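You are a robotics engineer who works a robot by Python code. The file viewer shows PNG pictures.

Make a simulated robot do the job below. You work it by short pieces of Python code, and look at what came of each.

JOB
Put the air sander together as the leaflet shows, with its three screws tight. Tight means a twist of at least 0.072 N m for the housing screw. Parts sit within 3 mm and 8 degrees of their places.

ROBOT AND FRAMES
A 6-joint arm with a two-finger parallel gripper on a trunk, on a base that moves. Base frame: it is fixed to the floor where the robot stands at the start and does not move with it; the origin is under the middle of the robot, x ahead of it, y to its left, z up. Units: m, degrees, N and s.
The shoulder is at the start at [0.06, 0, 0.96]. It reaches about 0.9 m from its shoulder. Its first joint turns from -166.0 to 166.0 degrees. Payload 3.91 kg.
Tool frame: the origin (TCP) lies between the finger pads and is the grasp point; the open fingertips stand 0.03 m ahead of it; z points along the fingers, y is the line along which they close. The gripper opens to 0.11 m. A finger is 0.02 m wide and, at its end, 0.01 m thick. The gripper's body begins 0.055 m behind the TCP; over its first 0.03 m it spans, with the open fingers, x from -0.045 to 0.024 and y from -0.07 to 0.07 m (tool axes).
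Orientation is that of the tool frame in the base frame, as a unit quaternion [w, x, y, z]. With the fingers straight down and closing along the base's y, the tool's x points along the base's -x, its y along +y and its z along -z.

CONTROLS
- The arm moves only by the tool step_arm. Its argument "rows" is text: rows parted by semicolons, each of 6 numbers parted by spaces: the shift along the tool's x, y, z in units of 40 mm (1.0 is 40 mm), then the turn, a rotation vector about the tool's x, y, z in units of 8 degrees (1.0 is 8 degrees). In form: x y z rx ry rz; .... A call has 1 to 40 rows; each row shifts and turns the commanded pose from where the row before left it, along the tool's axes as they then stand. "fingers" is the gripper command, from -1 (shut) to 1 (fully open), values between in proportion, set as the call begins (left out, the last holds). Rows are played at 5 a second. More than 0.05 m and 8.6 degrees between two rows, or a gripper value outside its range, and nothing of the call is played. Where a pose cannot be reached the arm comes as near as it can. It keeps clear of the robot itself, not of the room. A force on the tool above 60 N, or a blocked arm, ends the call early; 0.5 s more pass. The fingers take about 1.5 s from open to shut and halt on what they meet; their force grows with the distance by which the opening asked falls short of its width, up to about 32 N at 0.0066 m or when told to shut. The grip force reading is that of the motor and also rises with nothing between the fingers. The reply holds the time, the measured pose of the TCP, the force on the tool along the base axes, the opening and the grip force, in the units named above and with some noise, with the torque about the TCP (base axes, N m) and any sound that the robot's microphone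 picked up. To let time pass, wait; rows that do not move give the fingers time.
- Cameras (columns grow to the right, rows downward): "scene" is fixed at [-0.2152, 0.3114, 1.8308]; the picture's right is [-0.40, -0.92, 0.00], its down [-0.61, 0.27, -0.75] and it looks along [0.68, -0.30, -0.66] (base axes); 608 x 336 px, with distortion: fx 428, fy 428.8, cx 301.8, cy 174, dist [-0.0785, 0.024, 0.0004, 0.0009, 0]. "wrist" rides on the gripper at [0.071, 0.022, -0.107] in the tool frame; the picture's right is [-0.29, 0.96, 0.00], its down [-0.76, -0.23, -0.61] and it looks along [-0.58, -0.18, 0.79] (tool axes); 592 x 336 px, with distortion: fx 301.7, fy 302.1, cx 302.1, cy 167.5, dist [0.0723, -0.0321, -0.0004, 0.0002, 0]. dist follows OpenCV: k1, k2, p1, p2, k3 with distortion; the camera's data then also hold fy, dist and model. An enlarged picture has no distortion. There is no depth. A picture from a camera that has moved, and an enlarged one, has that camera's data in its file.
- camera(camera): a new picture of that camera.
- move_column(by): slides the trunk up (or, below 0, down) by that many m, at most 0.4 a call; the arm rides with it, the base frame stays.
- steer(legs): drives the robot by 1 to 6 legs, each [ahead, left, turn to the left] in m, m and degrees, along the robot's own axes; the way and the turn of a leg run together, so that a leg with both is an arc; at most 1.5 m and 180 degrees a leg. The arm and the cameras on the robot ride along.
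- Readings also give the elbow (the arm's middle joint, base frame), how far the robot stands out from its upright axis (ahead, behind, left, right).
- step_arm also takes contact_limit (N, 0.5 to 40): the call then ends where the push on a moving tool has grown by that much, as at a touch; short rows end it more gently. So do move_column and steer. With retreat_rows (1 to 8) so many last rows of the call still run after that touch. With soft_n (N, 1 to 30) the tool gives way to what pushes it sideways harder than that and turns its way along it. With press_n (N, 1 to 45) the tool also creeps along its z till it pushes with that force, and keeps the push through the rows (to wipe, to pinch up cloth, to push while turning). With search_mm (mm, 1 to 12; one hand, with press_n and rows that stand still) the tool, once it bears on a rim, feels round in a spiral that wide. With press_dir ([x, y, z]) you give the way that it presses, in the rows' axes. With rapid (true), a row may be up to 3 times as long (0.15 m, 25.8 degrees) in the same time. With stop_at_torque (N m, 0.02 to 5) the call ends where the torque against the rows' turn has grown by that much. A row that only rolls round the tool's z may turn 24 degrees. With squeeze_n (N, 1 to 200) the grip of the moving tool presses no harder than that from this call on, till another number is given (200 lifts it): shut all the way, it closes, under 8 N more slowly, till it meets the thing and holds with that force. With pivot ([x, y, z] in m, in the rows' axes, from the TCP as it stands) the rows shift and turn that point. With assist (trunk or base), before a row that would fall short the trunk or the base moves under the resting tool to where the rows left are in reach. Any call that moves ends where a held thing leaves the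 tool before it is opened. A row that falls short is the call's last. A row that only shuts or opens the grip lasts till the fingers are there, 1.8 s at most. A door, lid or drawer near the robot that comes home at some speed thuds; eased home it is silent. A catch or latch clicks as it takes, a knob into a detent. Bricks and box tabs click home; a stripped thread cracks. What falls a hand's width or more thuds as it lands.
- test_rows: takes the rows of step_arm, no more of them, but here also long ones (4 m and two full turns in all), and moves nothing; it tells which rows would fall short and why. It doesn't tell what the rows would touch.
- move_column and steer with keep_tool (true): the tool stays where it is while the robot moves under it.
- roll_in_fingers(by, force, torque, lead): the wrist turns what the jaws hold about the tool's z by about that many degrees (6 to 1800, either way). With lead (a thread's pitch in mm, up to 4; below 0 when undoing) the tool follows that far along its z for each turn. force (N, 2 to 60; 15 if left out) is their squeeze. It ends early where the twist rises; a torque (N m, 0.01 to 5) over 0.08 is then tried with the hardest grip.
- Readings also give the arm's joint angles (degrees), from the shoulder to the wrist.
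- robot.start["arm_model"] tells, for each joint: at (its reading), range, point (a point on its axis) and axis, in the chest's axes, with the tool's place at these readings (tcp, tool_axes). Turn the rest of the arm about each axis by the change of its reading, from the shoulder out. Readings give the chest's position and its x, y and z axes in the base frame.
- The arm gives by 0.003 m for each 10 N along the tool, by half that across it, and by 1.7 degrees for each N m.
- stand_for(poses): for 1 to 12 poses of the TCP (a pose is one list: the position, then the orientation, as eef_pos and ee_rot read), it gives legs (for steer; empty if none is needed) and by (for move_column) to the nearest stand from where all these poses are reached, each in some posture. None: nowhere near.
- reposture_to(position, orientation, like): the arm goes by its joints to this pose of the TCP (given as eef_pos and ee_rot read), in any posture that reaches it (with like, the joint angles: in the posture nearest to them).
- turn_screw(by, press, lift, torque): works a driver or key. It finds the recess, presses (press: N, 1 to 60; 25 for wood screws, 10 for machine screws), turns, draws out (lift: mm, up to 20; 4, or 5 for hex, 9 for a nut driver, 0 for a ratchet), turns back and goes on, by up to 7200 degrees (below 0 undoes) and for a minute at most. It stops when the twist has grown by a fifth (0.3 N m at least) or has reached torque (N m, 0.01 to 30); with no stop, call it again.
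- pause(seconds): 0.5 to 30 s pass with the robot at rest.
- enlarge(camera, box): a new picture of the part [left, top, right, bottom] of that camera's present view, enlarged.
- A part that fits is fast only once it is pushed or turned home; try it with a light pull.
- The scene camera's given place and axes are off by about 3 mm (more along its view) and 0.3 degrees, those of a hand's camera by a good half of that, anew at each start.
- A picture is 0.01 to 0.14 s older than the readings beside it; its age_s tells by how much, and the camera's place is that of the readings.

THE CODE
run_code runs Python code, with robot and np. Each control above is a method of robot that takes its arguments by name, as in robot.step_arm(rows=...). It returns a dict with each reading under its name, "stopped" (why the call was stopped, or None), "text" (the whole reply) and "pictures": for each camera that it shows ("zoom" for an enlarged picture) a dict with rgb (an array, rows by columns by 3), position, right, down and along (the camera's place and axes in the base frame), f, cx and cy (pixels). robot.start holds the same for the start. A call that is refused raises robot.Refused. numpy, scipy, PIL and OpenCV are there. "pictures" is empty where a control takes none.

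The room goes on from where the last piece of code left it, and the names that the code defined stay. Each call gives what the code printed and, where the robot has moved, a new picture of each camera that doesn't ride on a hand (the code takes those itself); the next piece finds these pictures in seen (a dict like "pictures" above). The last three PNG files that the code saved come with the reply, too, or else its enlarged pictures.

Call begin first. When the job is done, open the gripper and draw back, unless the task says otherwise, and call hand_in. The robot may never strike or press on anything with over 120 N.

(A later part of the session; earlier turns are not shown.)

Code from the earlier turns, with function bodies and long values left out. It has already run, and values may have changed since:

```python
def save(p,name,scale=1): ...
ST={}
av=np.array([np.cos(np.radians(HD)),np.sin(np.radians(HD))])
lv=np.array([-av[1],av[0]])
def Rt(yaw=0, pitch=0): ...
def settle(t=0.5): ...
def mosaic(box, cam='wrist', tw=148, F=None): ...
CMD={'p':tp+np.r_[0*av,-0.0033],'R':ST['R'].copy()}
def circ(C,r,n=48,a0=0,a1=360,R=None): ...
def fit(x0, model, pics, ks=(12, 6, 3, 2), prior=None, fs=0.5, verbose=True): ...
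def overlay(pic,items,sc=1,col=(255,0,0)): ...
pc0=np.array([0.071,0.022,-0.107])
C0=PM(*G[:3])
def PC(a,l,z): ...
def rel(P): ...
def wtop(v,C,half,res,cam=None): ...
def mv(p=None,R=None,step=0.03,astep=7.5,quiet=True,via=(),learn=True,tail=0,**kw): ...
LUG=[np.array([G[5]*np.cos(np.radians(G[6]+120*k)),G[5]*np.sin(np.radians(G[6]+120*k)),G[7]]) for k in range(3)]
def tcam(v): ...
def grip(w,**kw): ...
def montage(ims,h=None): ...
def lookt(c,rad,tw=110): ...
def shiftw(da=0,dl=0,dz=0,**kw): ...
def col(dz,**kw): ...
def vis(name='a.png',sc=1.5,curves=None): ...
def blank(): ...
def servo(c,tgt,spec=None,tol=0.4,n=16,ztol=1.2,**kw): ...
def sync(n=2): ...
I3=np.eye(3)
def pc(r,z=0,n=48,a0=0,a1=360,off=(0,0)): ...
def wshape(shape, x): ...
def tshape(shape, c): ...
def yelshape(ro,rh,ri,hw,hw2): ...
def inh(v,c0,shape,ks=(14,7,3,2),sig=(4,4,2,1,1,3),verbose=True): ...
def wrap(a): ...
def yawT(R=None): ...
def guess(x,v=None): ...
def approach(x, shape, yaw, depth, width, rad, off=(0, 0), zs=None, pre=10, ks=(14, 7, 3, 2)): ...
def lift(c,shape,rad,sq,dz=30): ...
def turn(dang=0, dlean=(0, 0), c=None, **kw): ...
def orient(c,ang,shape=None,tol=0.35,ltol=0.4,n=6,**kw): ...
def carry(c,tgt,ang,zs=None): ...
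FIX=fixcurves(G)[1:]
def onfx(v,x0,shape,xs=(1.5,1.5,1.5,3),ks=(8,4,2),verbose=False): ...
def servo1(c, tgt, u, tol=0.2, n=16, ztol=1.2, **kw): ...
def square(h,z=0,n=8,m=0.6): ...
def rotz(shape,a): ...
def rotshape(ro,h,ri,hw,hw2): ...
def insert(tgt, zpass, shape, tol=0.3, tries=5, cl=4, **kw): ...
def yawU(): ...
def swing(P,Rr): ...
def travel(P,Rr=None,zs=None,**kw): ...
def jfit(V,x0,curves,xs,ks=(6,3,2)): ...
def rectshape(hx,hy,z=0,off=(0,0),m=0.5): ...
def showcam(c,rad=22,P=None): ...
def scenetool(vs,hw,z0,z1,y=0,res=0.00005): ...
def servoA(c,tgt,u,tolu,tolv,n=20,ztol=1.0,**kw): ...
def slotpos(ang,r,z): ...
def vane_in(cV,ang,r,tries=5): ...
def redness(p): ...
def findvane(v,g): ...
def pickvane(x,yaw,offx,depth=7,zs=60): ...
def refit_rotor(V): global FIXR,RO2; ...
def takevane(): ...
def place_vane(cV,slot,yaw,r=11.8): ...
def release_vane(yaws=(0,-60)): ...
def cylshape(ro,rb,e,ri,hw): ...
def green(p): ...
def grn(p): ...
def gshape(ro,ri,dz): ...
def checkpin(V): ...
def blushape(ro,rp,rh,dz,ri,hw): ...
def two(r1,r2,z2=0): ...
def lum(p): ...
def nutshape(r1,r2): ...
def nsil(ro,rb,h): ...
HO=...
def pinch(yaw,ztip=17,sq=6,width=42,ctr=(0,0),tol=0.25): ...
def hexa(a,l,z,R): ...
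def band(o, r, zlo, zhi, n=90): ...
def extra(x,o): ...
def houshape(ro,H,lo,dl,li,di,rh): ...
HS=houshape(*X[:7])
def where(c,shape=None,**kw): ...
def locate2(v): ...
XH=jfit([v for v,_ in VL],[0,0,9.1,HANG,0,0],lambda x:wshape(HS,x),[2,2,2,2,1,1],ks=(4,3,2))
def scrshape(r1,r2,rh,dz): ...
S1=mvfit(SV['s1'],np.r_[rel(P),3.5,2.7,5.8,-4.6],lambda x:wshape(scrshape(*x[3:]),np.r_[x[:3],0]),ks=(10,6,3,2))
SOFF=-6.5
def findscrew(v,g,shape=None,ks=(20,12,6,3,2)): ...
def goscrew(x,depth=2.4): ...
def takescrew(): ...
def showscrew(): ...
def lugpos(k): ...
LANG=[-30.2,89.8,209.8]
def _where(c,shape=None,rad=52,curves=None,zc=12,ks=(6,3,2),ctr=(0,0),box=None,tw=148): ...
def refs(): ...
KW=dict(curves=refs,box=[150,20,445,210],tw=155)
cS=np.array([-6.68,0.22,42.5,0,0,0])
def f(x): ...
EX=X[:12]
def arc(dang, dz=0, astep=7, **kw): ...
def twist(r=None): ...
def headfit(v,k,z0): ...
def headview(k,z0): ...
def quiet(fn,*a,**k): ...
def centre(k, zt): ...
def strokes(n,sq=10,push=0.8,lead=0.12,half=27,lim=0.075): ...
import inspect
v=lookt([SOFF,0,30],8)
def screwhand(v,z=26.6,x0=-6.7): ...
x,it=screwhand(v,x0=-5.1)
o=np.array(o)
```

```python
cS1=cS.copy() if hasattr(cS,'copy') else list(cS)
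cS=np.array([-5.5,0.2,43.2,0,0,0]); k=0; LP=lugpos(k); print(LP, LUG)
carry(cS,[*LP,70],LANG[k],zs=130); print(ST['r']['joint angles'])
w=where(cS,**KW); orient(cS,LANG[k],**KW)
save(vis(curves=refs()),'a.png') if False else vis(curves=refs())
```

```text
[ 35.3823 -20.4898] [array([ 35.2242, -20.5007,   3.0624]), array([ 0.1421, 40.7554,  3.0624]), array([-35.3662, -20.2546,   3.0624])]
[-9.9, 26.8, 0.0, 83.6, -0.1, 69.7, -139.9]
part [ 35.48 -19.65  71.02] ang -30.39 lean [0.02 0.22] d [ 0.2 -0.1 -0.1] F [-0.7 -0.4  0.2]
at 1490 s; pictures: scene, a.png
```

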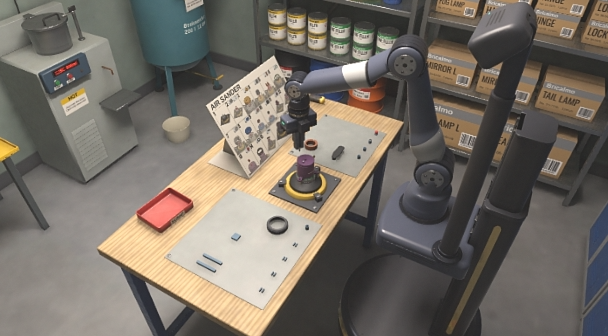

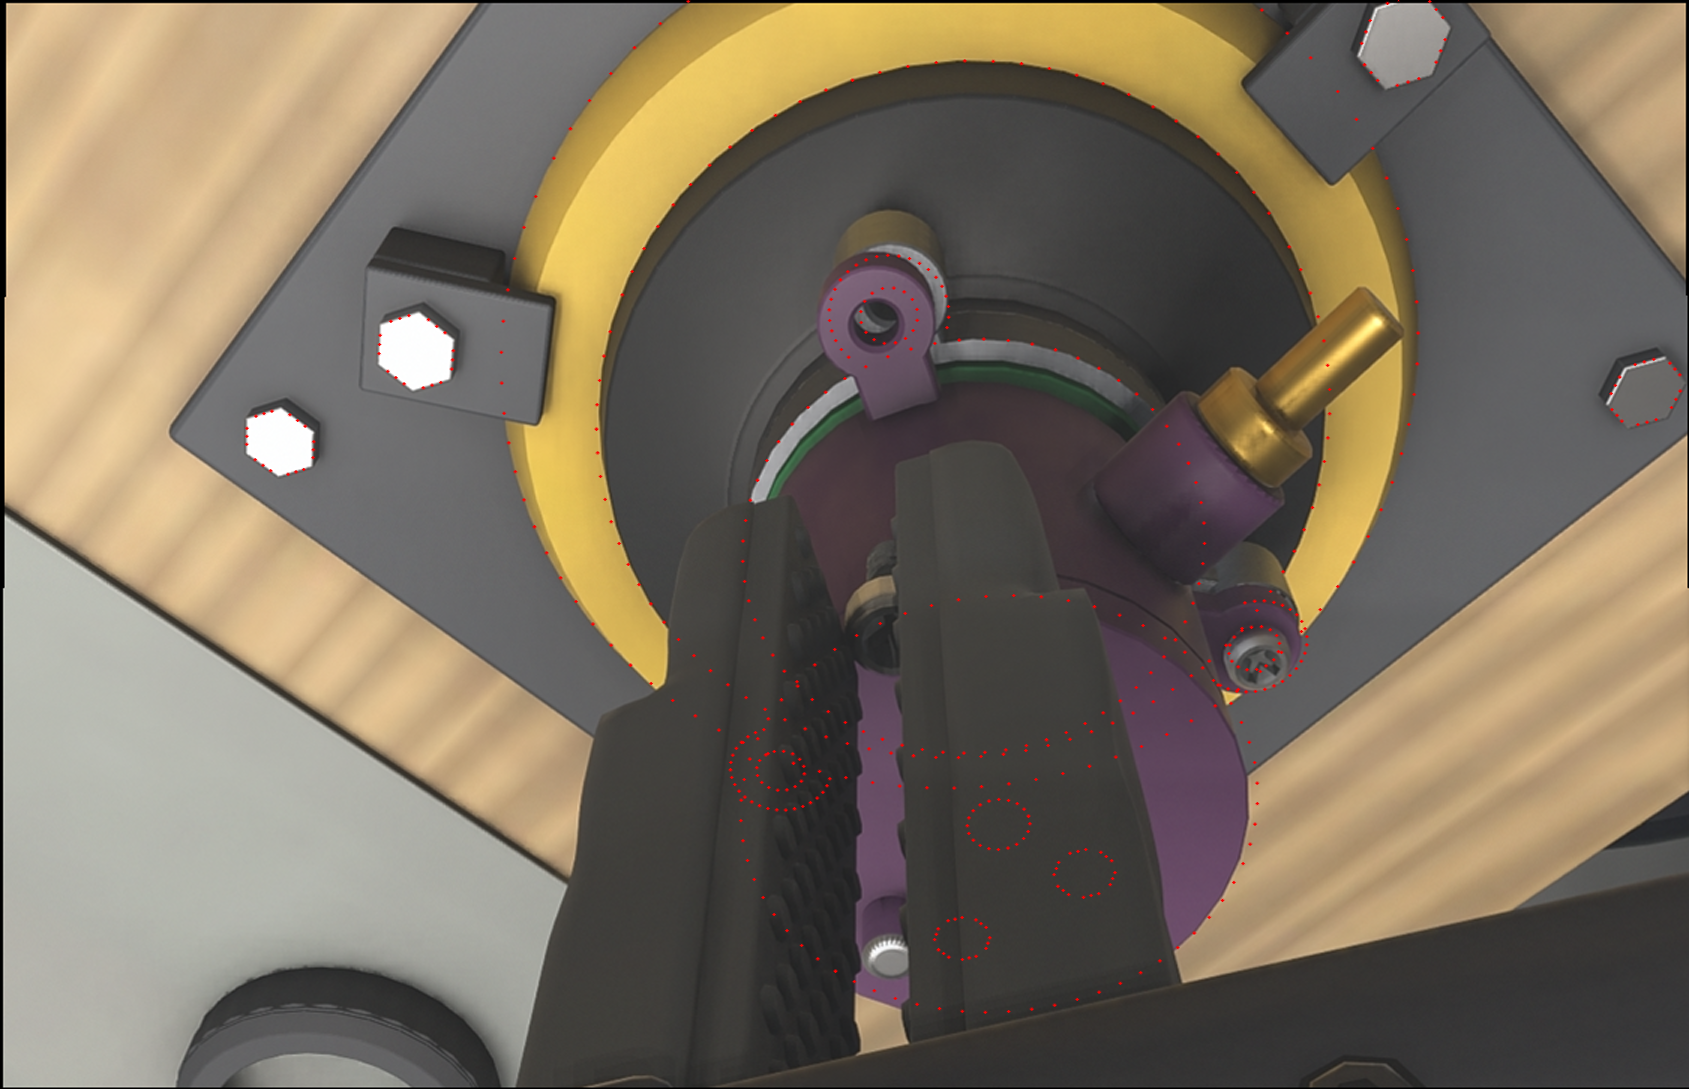

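```python
print(HO,XH)
blank()
```

```text
[  52.427  -351.5811    0.7413   44.8961   29.088     3.5165   40.7495  -53.3571    7.284     3.4281] [ 0.3069  0.0043  8.9938 89.8282  0.0162  0.032 ]
at 1490 s; pictures: none, as the robot has not moved
```

```python
def hviews(angs,r=40,z=85):
    V=[]
    for a_ in angs:
        carry(cS,[r*np.cos(np.radians(a_)),r*np.sin(np.radians(a_)),z],a_,zs=130); settle(); v=mosaic([150,0,445,230],tw=155); locate2(v); V.append(v); print(a_,v['d'].round(2))
    return V
VH2=hviews([-30,-90,-150,150,90])
X2=jfit(VH2,XH,lambda x:wshape(HS,x),[3,3,2,3,2,2],ks=(20,12,6,3,2)); print(X2.round(2),XH.round(2))
ims=[np.array(overlay(v,[(0,v['C'],*s) for s in wshape(HS,X2)],1)) for v in VH2]
save(montage([ims[0],ims[1]]),'a.png'); save(montage([ims[2],ims[4]]),'b.png')
```

```text
-30 [-0.67 -1.14 -0.26 -0.08  0.04 -0.07]
-90 [-0.46  0.03 -0.39 -0.    0.01  0.06]
-150 [ 0.49  0.19  0.25  0.01 -0.06  0.06]
150 [ 0.54 -0.19 -0.08 -0.02 -0.03 -0.02]
90 [ 0.33  0.19 -0.24 -0.01  0.    0.05]
fit n 256 of 1020 med 0.45 inl 0.82
[ 0.24  1.12  9.3  91.07  0.37 -0.12] [ 0.31  0.    8.99 89.83  0.02  0.03]
at 1506 s; pictures: scene
```

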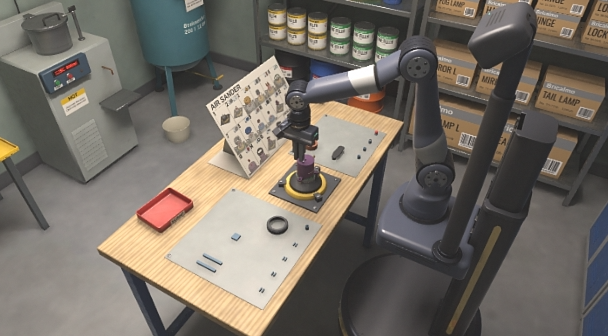

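```python
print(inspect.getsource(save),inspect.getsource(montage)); print([i.shape for i in ims])
save(ims[0],'a.png'); save(ims[4],'b.png')
save(montage([wtop(VH2[0],PC(*LUG[0][:2],9),0.010,0.00005),wtop(VH2[4],PC(*LUG[1][:2],9),0.010,0.00005),wtop(VH2[2],PC(*LUG[2][:2],9),0.010,0.00005)]),'c.png')
```

```text
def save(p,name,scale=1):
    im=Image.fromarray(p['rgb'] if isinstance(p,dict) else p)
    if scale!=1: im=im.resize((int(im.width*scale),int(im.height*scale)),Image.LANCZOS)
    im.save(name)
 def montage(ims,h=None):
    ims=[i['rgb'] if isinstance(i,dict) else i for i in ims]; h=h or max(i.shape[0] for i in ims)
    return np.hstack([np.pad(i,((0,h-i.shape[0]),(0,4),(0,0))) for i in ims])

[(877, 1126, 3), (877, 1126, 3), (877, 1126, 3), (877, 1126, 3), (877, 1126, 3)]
at 1506 s; pictures: a.png, b.png, c.png
```

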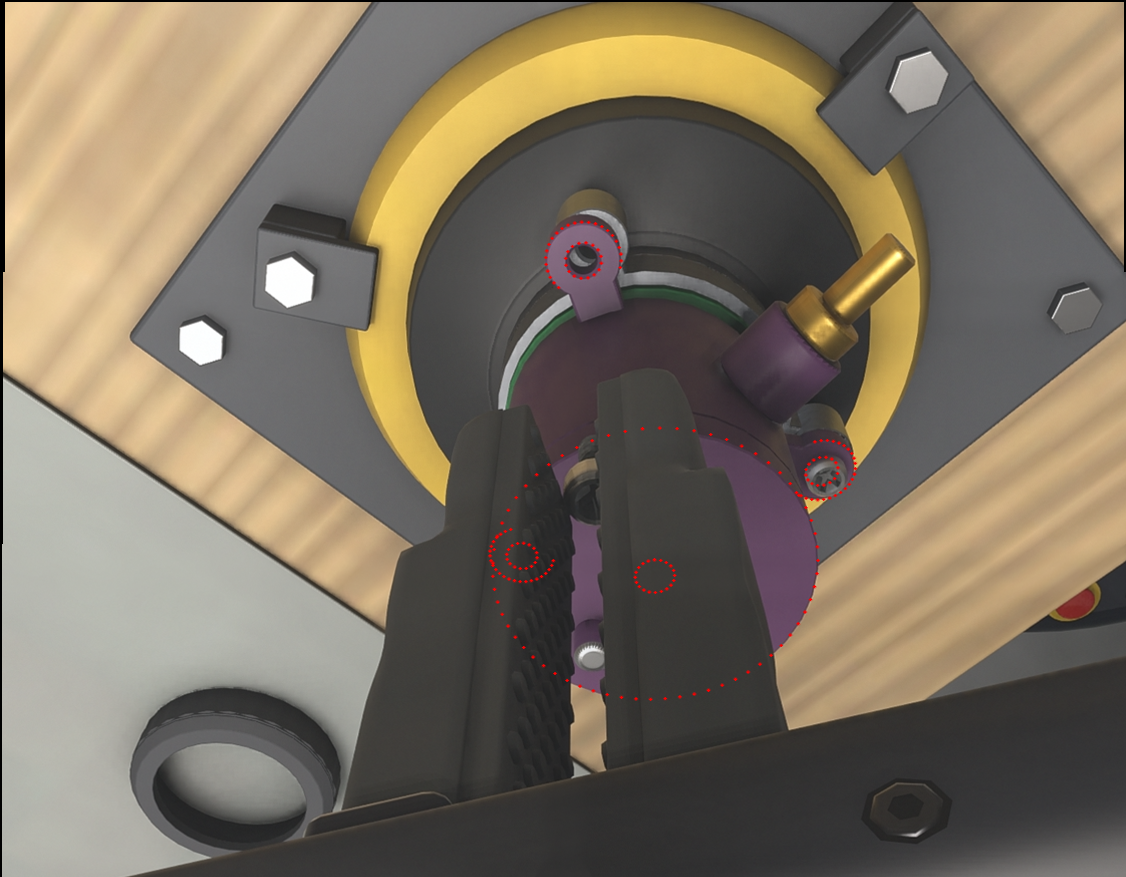

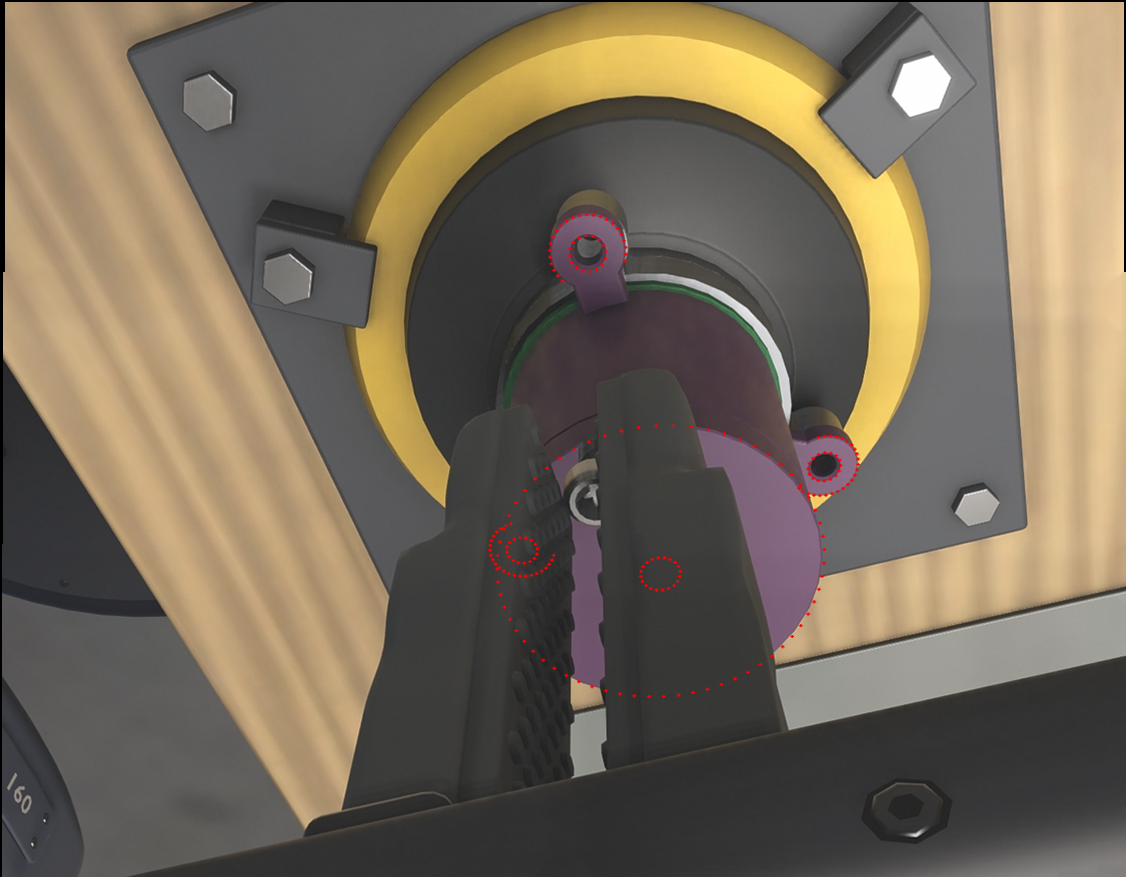

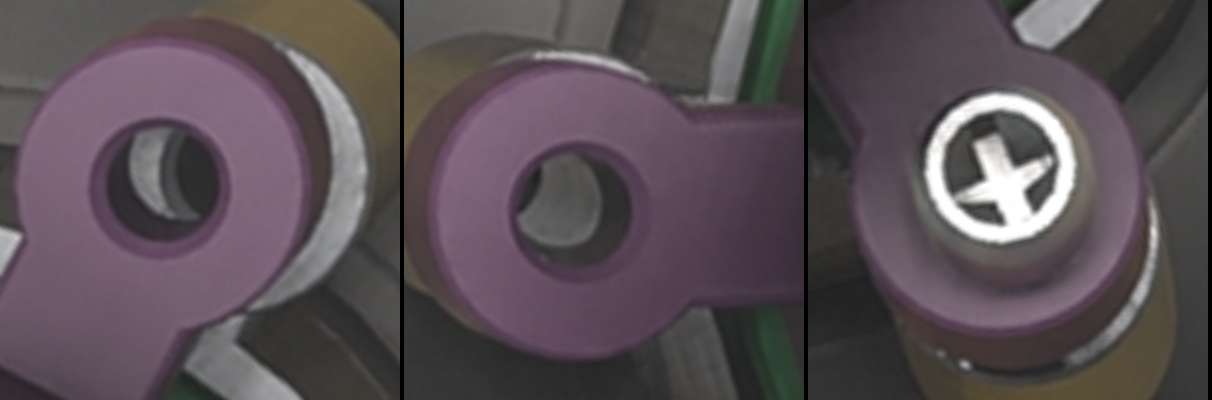

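```python
XH0=XH.copy(); XH=X2.copy()
USEH=False
def refs(): return FIX[:1]+extra(EX,rel(ST['p']+ST['R']@pc0))+(wshape(HS,XH) if USEH else [])
def hlug(k,X=None):
    X=XH if X is None else X; t=np.radians(X[3]+120*(k-1)); return X[:2]+40.755*np.array([np.cos(t),np.sin(t)])
def lugpos(k): return LUG[k][:2].copy()
print([ (hlug(k)-lugpos(k)).round(2) for k in range(3)])
k=0; h=hlug(0)
mv(np.r_[CMD['p'][:2],C0[2]+0.13]); swing(PC(0,0,135),Rt(30,0))
carry(cS,[*h,70],LANG[k],zs=130); print(ST['r']['joint angles'])
w=where(cS,**KW); orient(cS,LANG[k],**KW)
shiftw(h[0]-ST['w'][0],h[1]-ST['w'][1],30-ST['w'][2]); w=where(cS,**KW)
shiftw(h[0]-w[0],h[1]-w[1],13-w[2]); w=where(cS,**KW)
servo(cS,[*h,11.5],tol=0.4,**KW); vis(curves=refs()+wshape(HS,XH))
```

```text
[array([0.69, 1.9 ]), array([-0.66,  1.11]), array([0.7 , 0.34])]
[-10.0, 27.0, 0.0, 83.6, 0.0, 69.5, -140.0]
Traceback (most recent call last):
  File "code119", line 7, in _where
    settle(); v=look(PC(ctr[0],ctr[1],zc),rad/1000,tw=tw) if box is None else mosaic(box,tw=tw); P,Rr=locate(v,curves or FIX)
                                                                                                      ~~~~~~^^^^^^^^^^^^^^^^^
  File "code25", line 8, in locate
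    d=fit(np.zeros(6) if d0 is None else d0,lambda x:[(0,wcam(v,d=x),*c) for c in cs],[v],ks=ks,prior=lambda x:x/SIG,verbose=verbose)
  File "code22", line 45, in fit
    M=model(x); obs=[findedges(pics[m[0]],m[1],m[2],m[3],k,m[4]) for m in M]
  File "code25", line 8, in <lambda>
    d=fit(np.zeros(6) if d0 is None else d0,lambda x:[(0,wcam(v,d=x),*c) for c in cs],[v],ks=ks,prior=lambda x:x/SIG,verbose=verbose)
                                                                                  ^^
TypeError: 'function' object is not iterable
at 1516 s; pictures: scene, 4299_zoom.png, 4300_zoom.png, 4301_zoom.png
```

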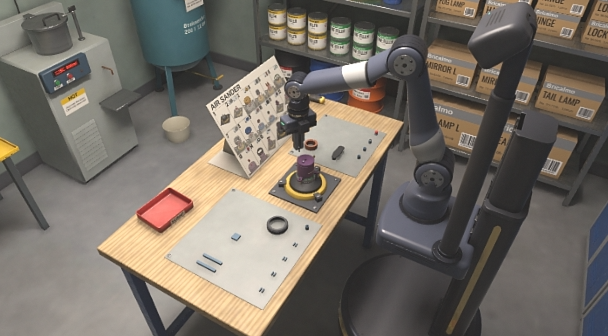

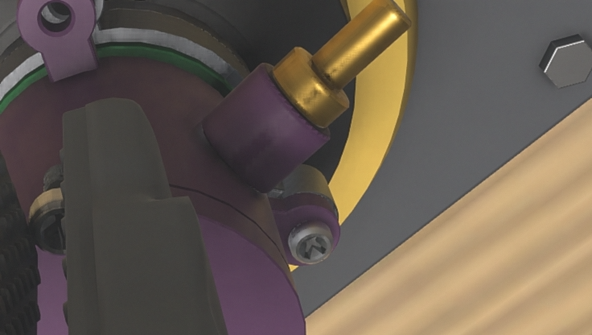

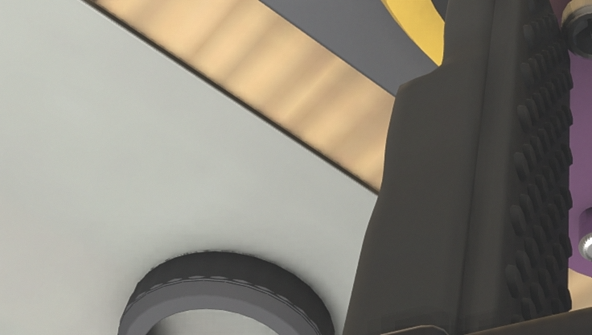

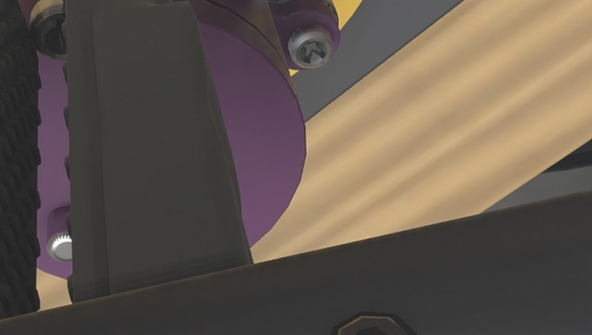

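```python
KW['curves']=refs
w=where(cS,**KW); orient(cS,LANG[k],**KW)
shiftw(h[0]-ST['w'][0],h[1]-ST['w'][1],30-ST['w'][2]); w=where(cS,**KW)
shiftw(h[0]-w[0],h[1]-w[1],13-w[2]); w=where(cS,**KW)
servo(cS,[*h,11.5],tol=0.4,**KW); vis(curves=refs()+wshape(HS,XH))
```

```text
part [ 35.72 -18.44  69.68] ang -30.32 lean [ 0.07 -0.01] d [-0.3  0.2  0.2] F [ 0.2 -0.2  0.6]
part [ 36.69 -17.85  30.2 ] ang -30.23 lean [0.13 0.05] d [-0.8 -0.4  0.6] F [ 0.1 -0.1 -0.1]
part [ 36.5  -18.64  12.15] ang -30.30 lean [0.12 0.04] d [-0.6 -0.3  0.8] F [-0.2 -0.5  0. ]
part [ 35.6  -18.77  12.77] ang -30.29 lean [ 0.14 -0.03] d [ 0.1 -0.2  0.9] F [ 0.  -0.  -0.5]
part [ 34.93 -18.53  12.17] ang -30.25 lean [0.12 0.06] d [-0.3 -0.3  0.6] F [0.2 0.5 0.4]
part [ 36.02 -19.43  12.26] ang -30.28 lean [0.12 0.02] d [ 0.8 -0.5 -0.2] F [-0.  -0.3  0. ]
part [ 35.5  -19.34  11.74] ang -30.29 lean [0.12 0.  ] d [0.1 0.  0.5] F [-0.1 -0.1 -0.1]
part [ 35.62 -18.63  11.58] ang -30.25 lean [0.01 0.07] d [-0.6 -0.1  0.6] F [ 0.4 -0.1  0.3]
at 1525 s; pictures: scene, a.png
```

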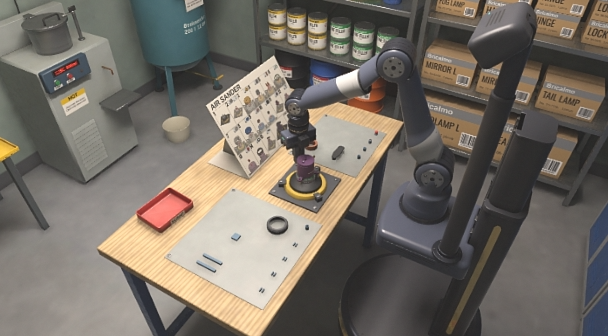

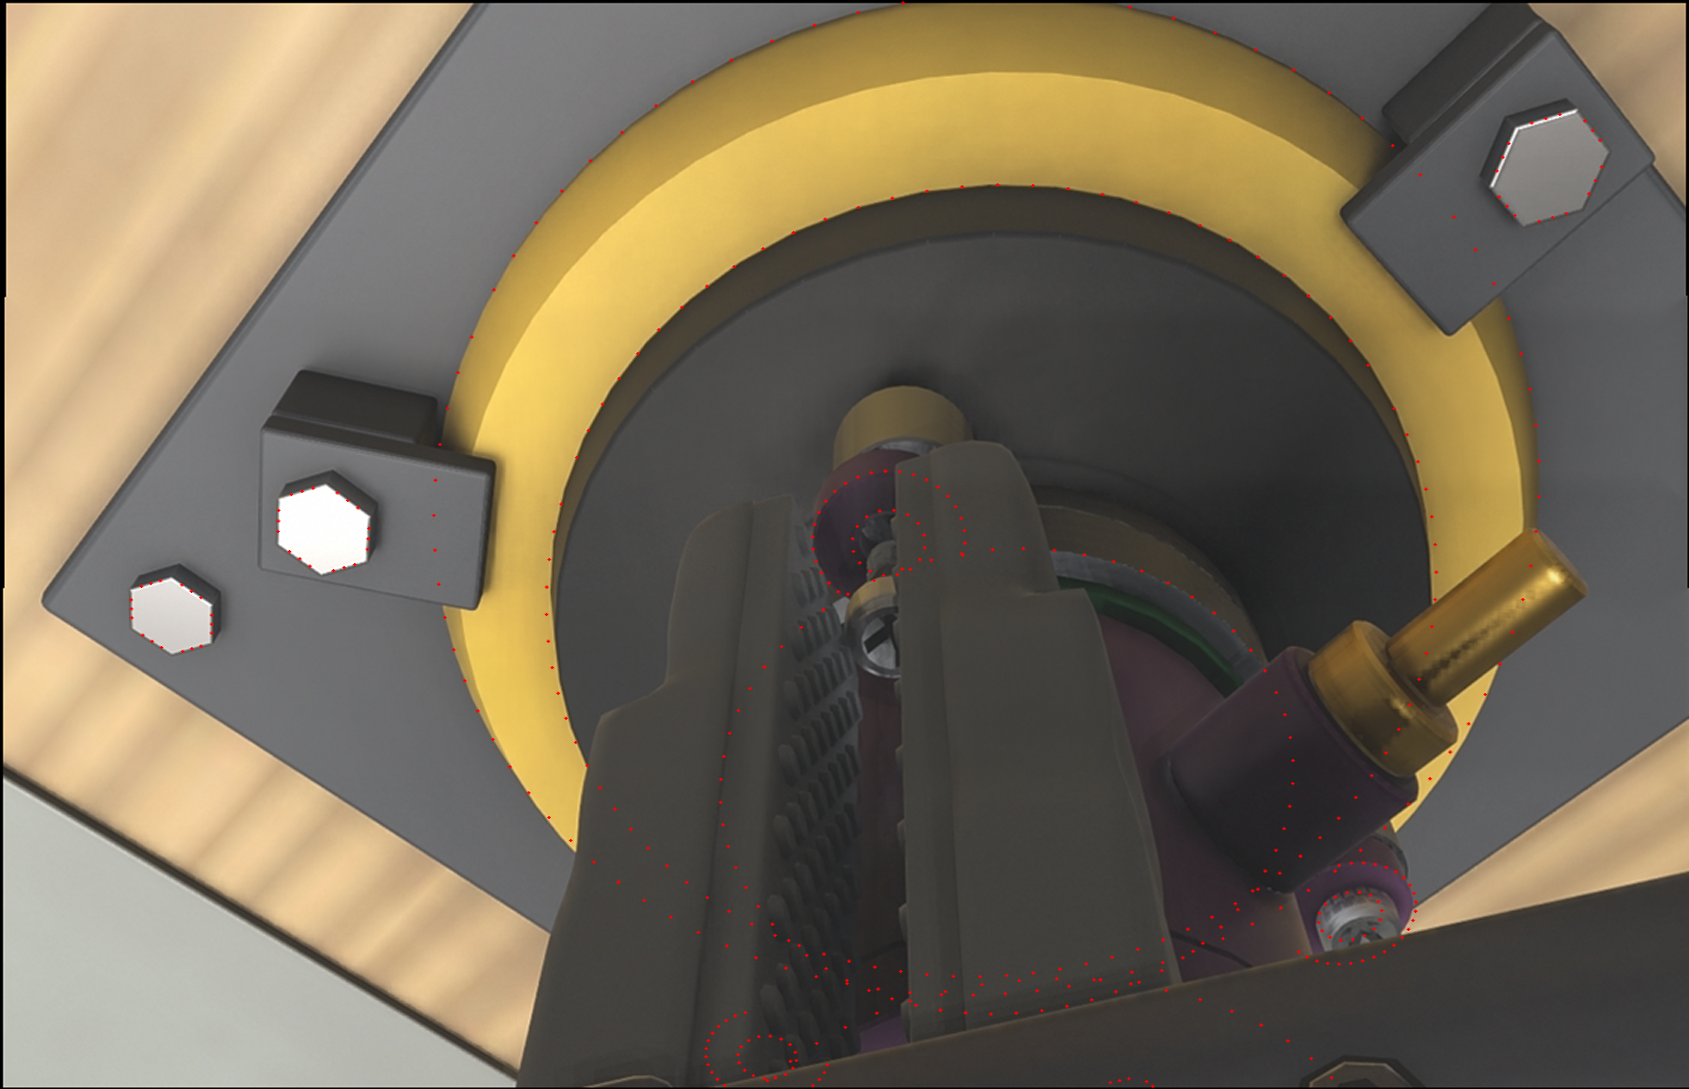

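```python
col(-6.3,contact_limit=3); w=where(cS,**KW)
LP=lugpos(0); u=(LP-h)/np.linalg.norm(LP-h)
for i in range(6):
    d=LP+0.55*u-ST['w'][:2]; 
    if (d@u)<0.25 or np.linalg.norm(ST['F'][:2])>5: break
    d=d*min(1,1.3/np.linalg.norm(d)); shiftw(d[0],d[1],0,learn=False); w=where(cS,**KW)
v=ST['v']; Xn=jfit([v],XH,lambda x:wshape(HS,x),[1.5,1.5,0.1,2,0.1,0.1],ks=(12,6,3,2)); print(Xn.round(2),[(hlug(j,Xn)-lugpos(j)).round(2) for j in range(3)])
vis(curves=refs()+wshape(HS,Xn))
```

```text
part [ 35.12 -18.55   5.63] ang -30.27 lean [0.12 0.03] d [-0.2 -0.3  0.8] F [0.2 0.  0.2]
Traceback (most recent call last):
  File "code144", line 6, in <module>
    d=d*min(1,1.3/np.linalg.norm(d)); shiftw(d[0],d[1],0,learn=False); w=where(cS,**KW)
                                      ~~~~~~^^^^^^^^^^^^^^^^^^^^^^^^^
  File "code39", line 14, in shiftw
    return mv(CMD['p']+np.r_[da*av+dl*lv,dz]/1000,learn=False,**kw)
TypeError: mv() got multiple values for keyword argument 'learn'
at 1526 s; pictures: scene, 4372_zoom.png, 4373_zoom.png, 4374_zoom.png
```

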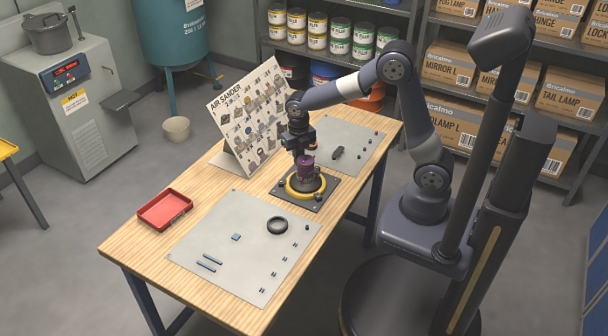

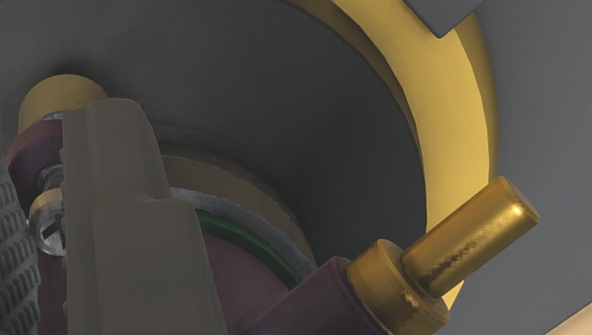

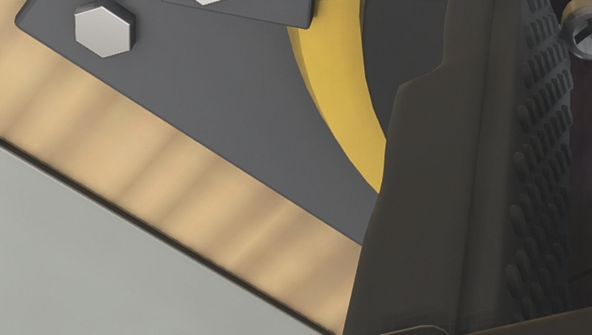

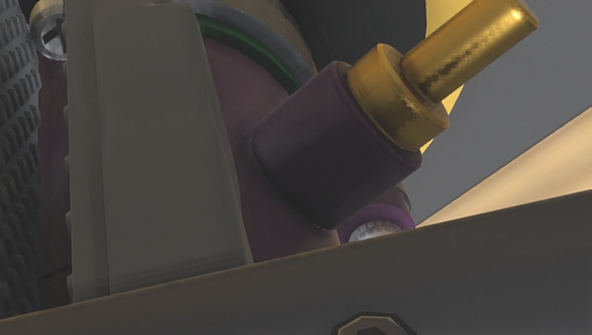

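```python
for i in range(6):
    d=LP+0.55*u-ST['w'][:2]; 
    if (d@u)<0.25 or np.linalg.norm(ST['F'][:2])>5: break
    d=d*min(1,1.3/np.linalg.norm(d)); shiftw(d[0],d[1],0); w=where(cS,**KW)
v=ST['v']; Xn=jfit([v],XH,lambda x:wshape(HS,x),[1.5,1.5,0.1,2,0.1,0.1],ks=(12,6,3,2)); print(Xn.round(2),[(hlug(j,Xn)-lugpos(j)).round(2) for j in range(3)])
vis(curves=refs()+wshape(HS,Xn))
```

```text
part [ 35.7  -20.13   5.58] ang -30.27 lean [0.12 0.04] d [-0.2  0.5  0.5] F [0.2 0.5 0. ]
part [ 35.09 -21.39   4.99] ang -30.25 lean [0.12 0.02] d [ 0.  -0.3  0.3] F [-0.2  0.3  0. ]
fit n 11 of 204 med 0.63 inl 0.73
[ 0.2   1.4   9.3  91.08  0.36 -0.12] [array([0.65, 2.19]), array([-0.71,  1.39]), array([0.66, 0.61])]
at 1528 s; pictures: scene, a.png
```

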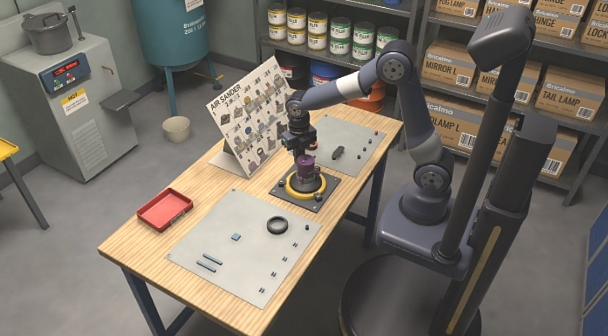

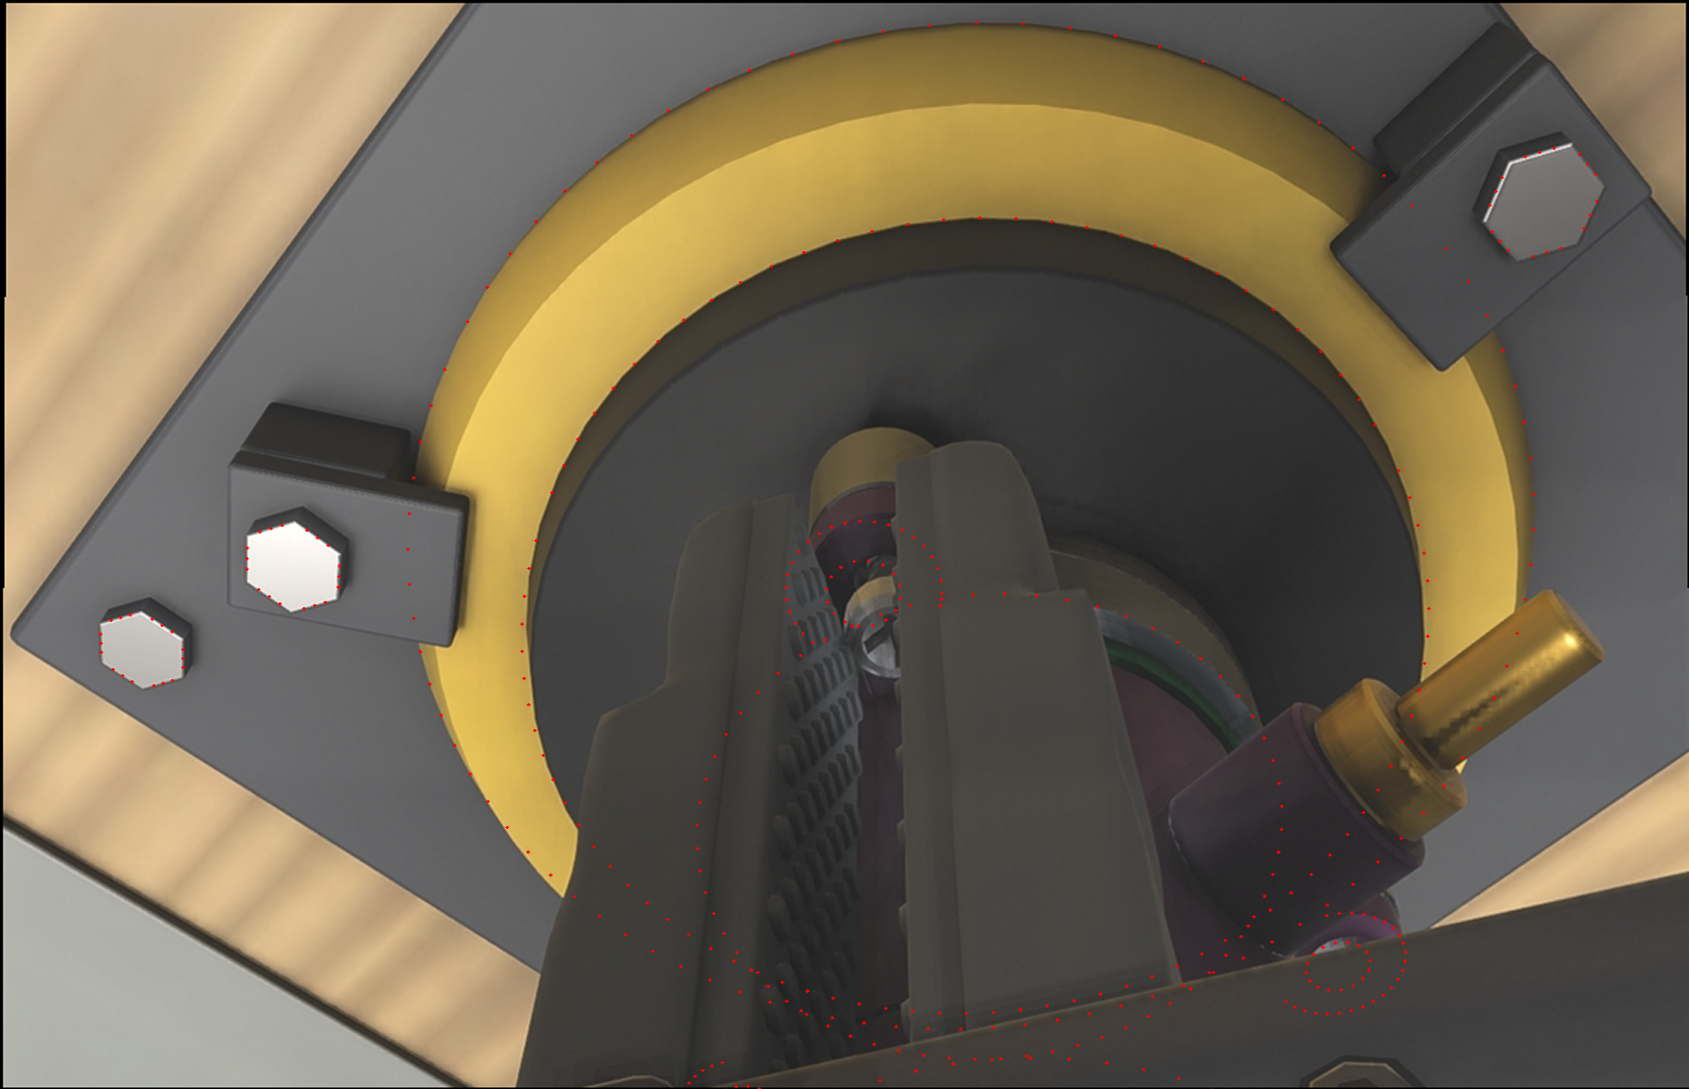

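```python
XH=XH0.copy()
for i in range(8):
    d=LP-ST['w'][:2]
    if np.linalg.norm(d)<0.4: break
    b=ST['w']-ST['wc']
    p1=CMD['p']+np.r_[d[0]*av+d[1]*lv,0]*0.8/1000; mv(p1,via=[(p1+[0,0,0.0018],CMD['R'])],learn=False); w=where(cS,**KW)
if np.linalg.norm(LP-ST['w'][:2])<0.45:
    col(-8,contact_limit=3); w=where(cS,**KW)
vis(curves=refs()+wshape(HS,XH))
```

```text
part [ 34.6  -20.63   5.24] ang -30.31 lean [0.11 0.02] d [ 0.3 -0.3  0.1] F [ 0.2 -0.2  0.1]
part [ 35.45 -20.85   6.09] ang -30.30 lean [0.06 0.05] d [ 0.2 -0.1  0.6] F [ 0.  -0.1 -0. ]
part [ 34.73 -19.94   5.8 ] ang -30.26 lean [0.1  0.01] d [ 0.1 -0.5  0.5] F [-0.5 -0.2 -0. ]
part [ 35.66 -19.79   5.44] ang -30.25 lean [0.13 0.09] d [-0.1  0.6  0.6] F [-0.2  0.2 -0.1]
part [ 34.82 -20.9    5.77] ang -30.26 lean [ 0.03 -0.01] d [ 0.7 -0.3  0.6] F [-0.4 -0.6 -0.4]
part [ 35.8  -21.19   5.15] ang -30.30 lean [0.12 0.  ] d [0.2 0.1 1.1] F [ 0.2 -0.2  0. ]
part [ 35.64 -19.72   5.09] ang -30.29 lean [0.07 0.02] d [0.4 0.2 0.3] F [ 0.1  0.1 -0. ]
part [ 34.83 -20.89   5.05] ang -30.24 lean [0.11 0.05] d [0.3 0.  1. ] F [ 0.2 -0.   0.2]
at 1538 s; pictures: scene, a.png
```

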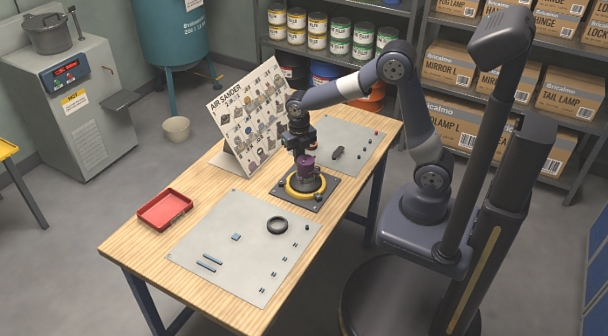

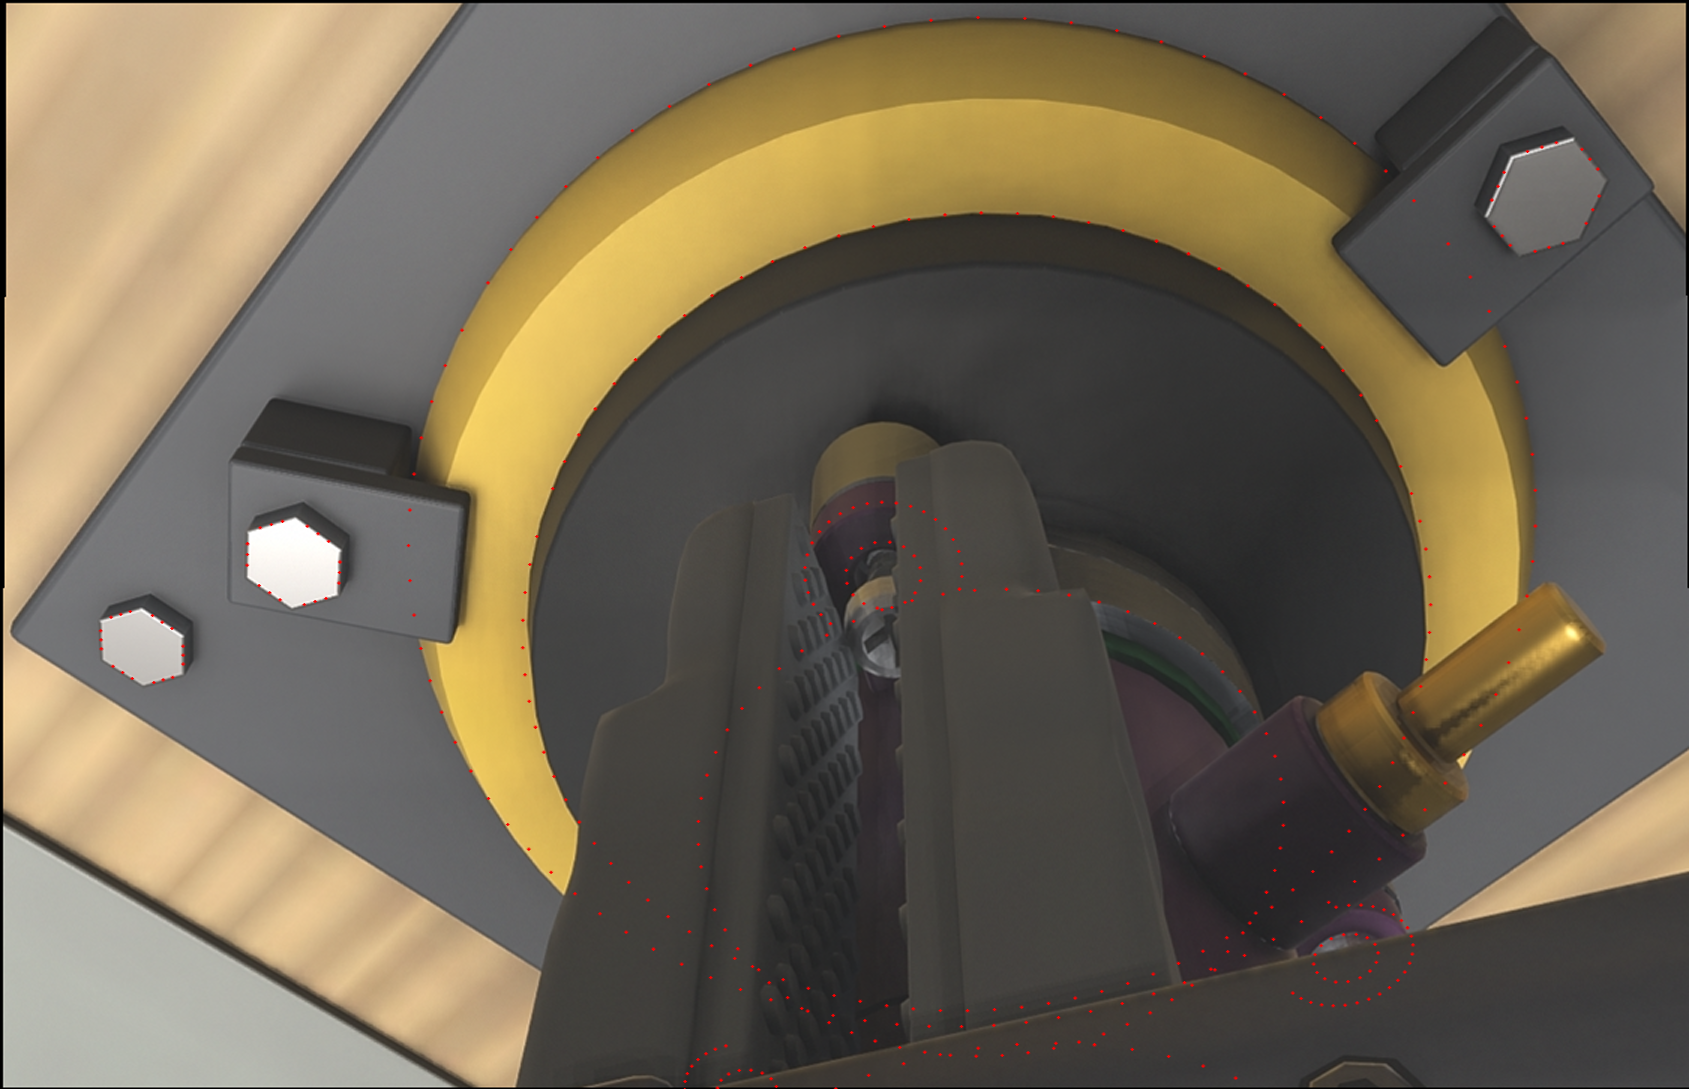

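```python
col(-8,contact_limit=3); w=where(cS,**KW); 
v=lookt([SOFF,0,30],10); x,it=screwhand(v,x0=-5.1); print(x); save(overlay(v,it,2),'a.png')
```

```text
>> ['stopped: the force on the tool changed by as much as was asked; the commanded pose is now the measured one']
STOP the force on the tool changed by as much as was asked; the commanded pose is now the measured one
part [ 35.34 -20.59   0.91] ang -30.31 lean [0.02 0.  ] d [-0.5 -0.3  0.6] F [ 1.3  0.2 -1.2]
fit n 18 of 32 med 0.51 inl 0.89
[-4.8496  0.4282 26.6002]
at 1540 s; pictures: scene, a.png
```

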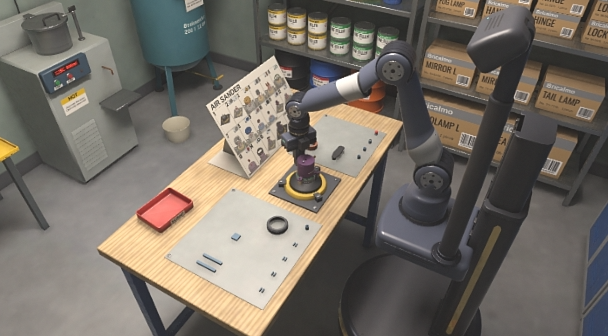

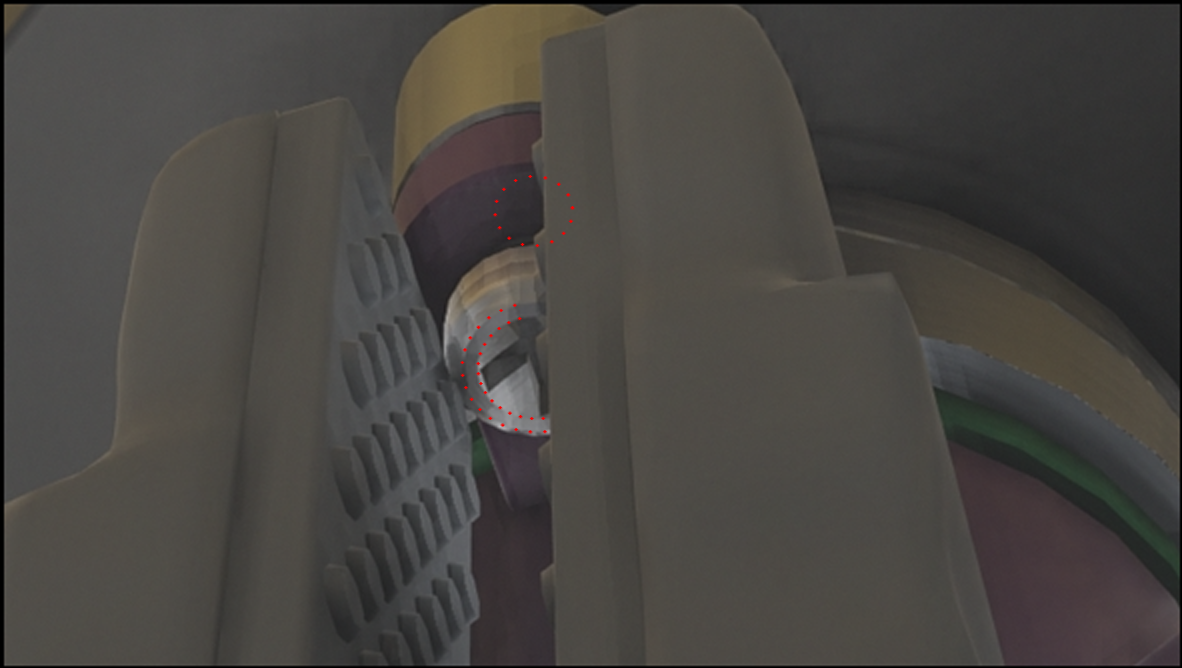

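```python
arc(-26,press_n=3); print(twist()); grip(18); sync(); arc(26,dz=1)
cS=np.array([-6.7,0.22,42.5,0,0,0])
x,im=headview(0,15.8); save(im,'a.png')
```

```text
(np.float64(-0.010508201251897952), array([ 0.478 , -0.8611,  4.2   ]))
part [ 33.87 -19.92   1.2 ] ang -30.53 lean [0.02 0.23] d [0.5 0.2 0.3] F [-0.1  0.   0.1]
head [ 35.18 -20.56  16.08]
at 1544 s; pictures: scene, a.png
```

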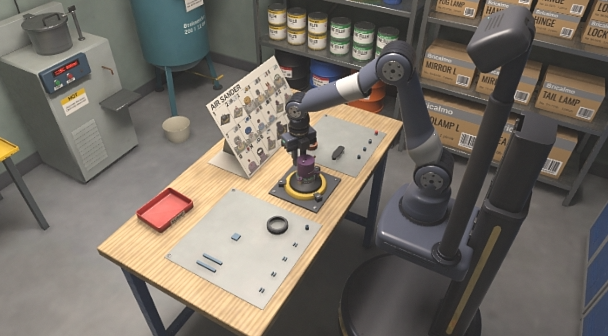

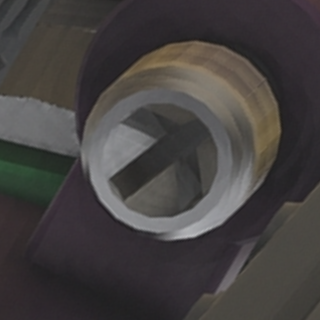

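```python
centre(0,max(x[2]-15.6,-2.2))
strokes(8,push=0.6)
x,im2=headview(0,15.2); save(montage([im,im2]),'a.png')
```

```text
twist [-0.04 -0.   -0.    0.03  0.02 -0.    0.02  0.01] 
Fz [1.1 0.8 1.6 3.6 1.3 1.2 3.2 3.3] Flat [2.1 2.7 1.8 2.2 0.9 3.  1.6 2.3] mean [-1.5 -0.3] w [8.4 8.3 8.1 7.7 8.  8.2 8.1 8.3]
part [ 35.09 -19.82   0.08] ang -30.45 lean [-0.09  0.14] d [0.  0.  0.6] F [-0.3 -0.1  0.4]
head [ 35.19 -20.56  15.26]
at 1595 s; pictures: scene, a.png
```

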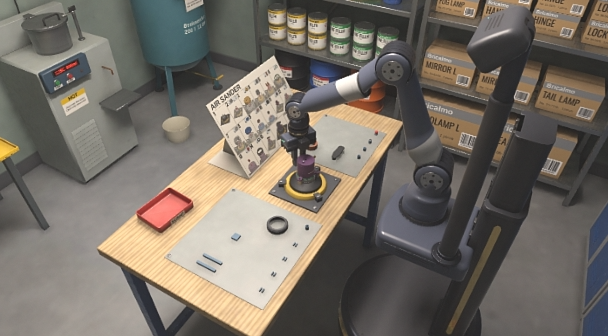

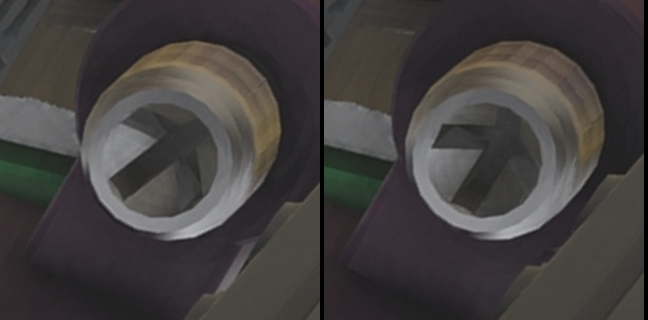

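```python
centre(0,-0.6)
strokes(8,push=0.3,lead=0.08)
x,im2=headview(0,14.4); centre(0,-1.3)
strokes(7,push=0.2,lead=0.03)
x,im3=headview(0,13.7); save(montage([im,im2,im3]),'a.png')
```

```text
twist [-0.02 -0.03  0.   -0.03 -0.01  0.02  0.02 -0.  ] 
Fz [ 0.2  1.1  1.4  1.5 -0.2  0.  -0.5  0.2] Flat [1.1 3.5 1.7 2.  1.  2.1 1.7 1.9] mean [-0.7 -1.5] w [7.9 8.3 7.7 8.2 8.4 8.1 7.9 8.5]
part [ 35.69 -19.22  -0.39] ang -30.48 lean [ 0.31 -0.03] d [ 0.5 -0.2  0.1] F [0.1 0.1 0.2]
head [ 35.25 -20.5   14.31]
twist [ 0.01  0.   -0.   -0.01 -0.03  0.02  0.04] 
Fz [ 0.2  1.9  1.3  0.1 -0.2 -0.3 -0.1] Flat [2.9 2.7 5.6 2.7 3.4 2.7 2.5] mean [-0.3  2.9] w [8.3 8.3 8.  8.3 8.2 8.2 8.2]
part [ 34.52 -21.02  -1.06] ang -30.23 lean [-0.02  0.09] d [ 0.  -0.   0.6] F [ 0.1 -0.1  0.2]
head [ 35.24 -20.53  13.42]
at 1689 s; pictures: scene, a.png
```

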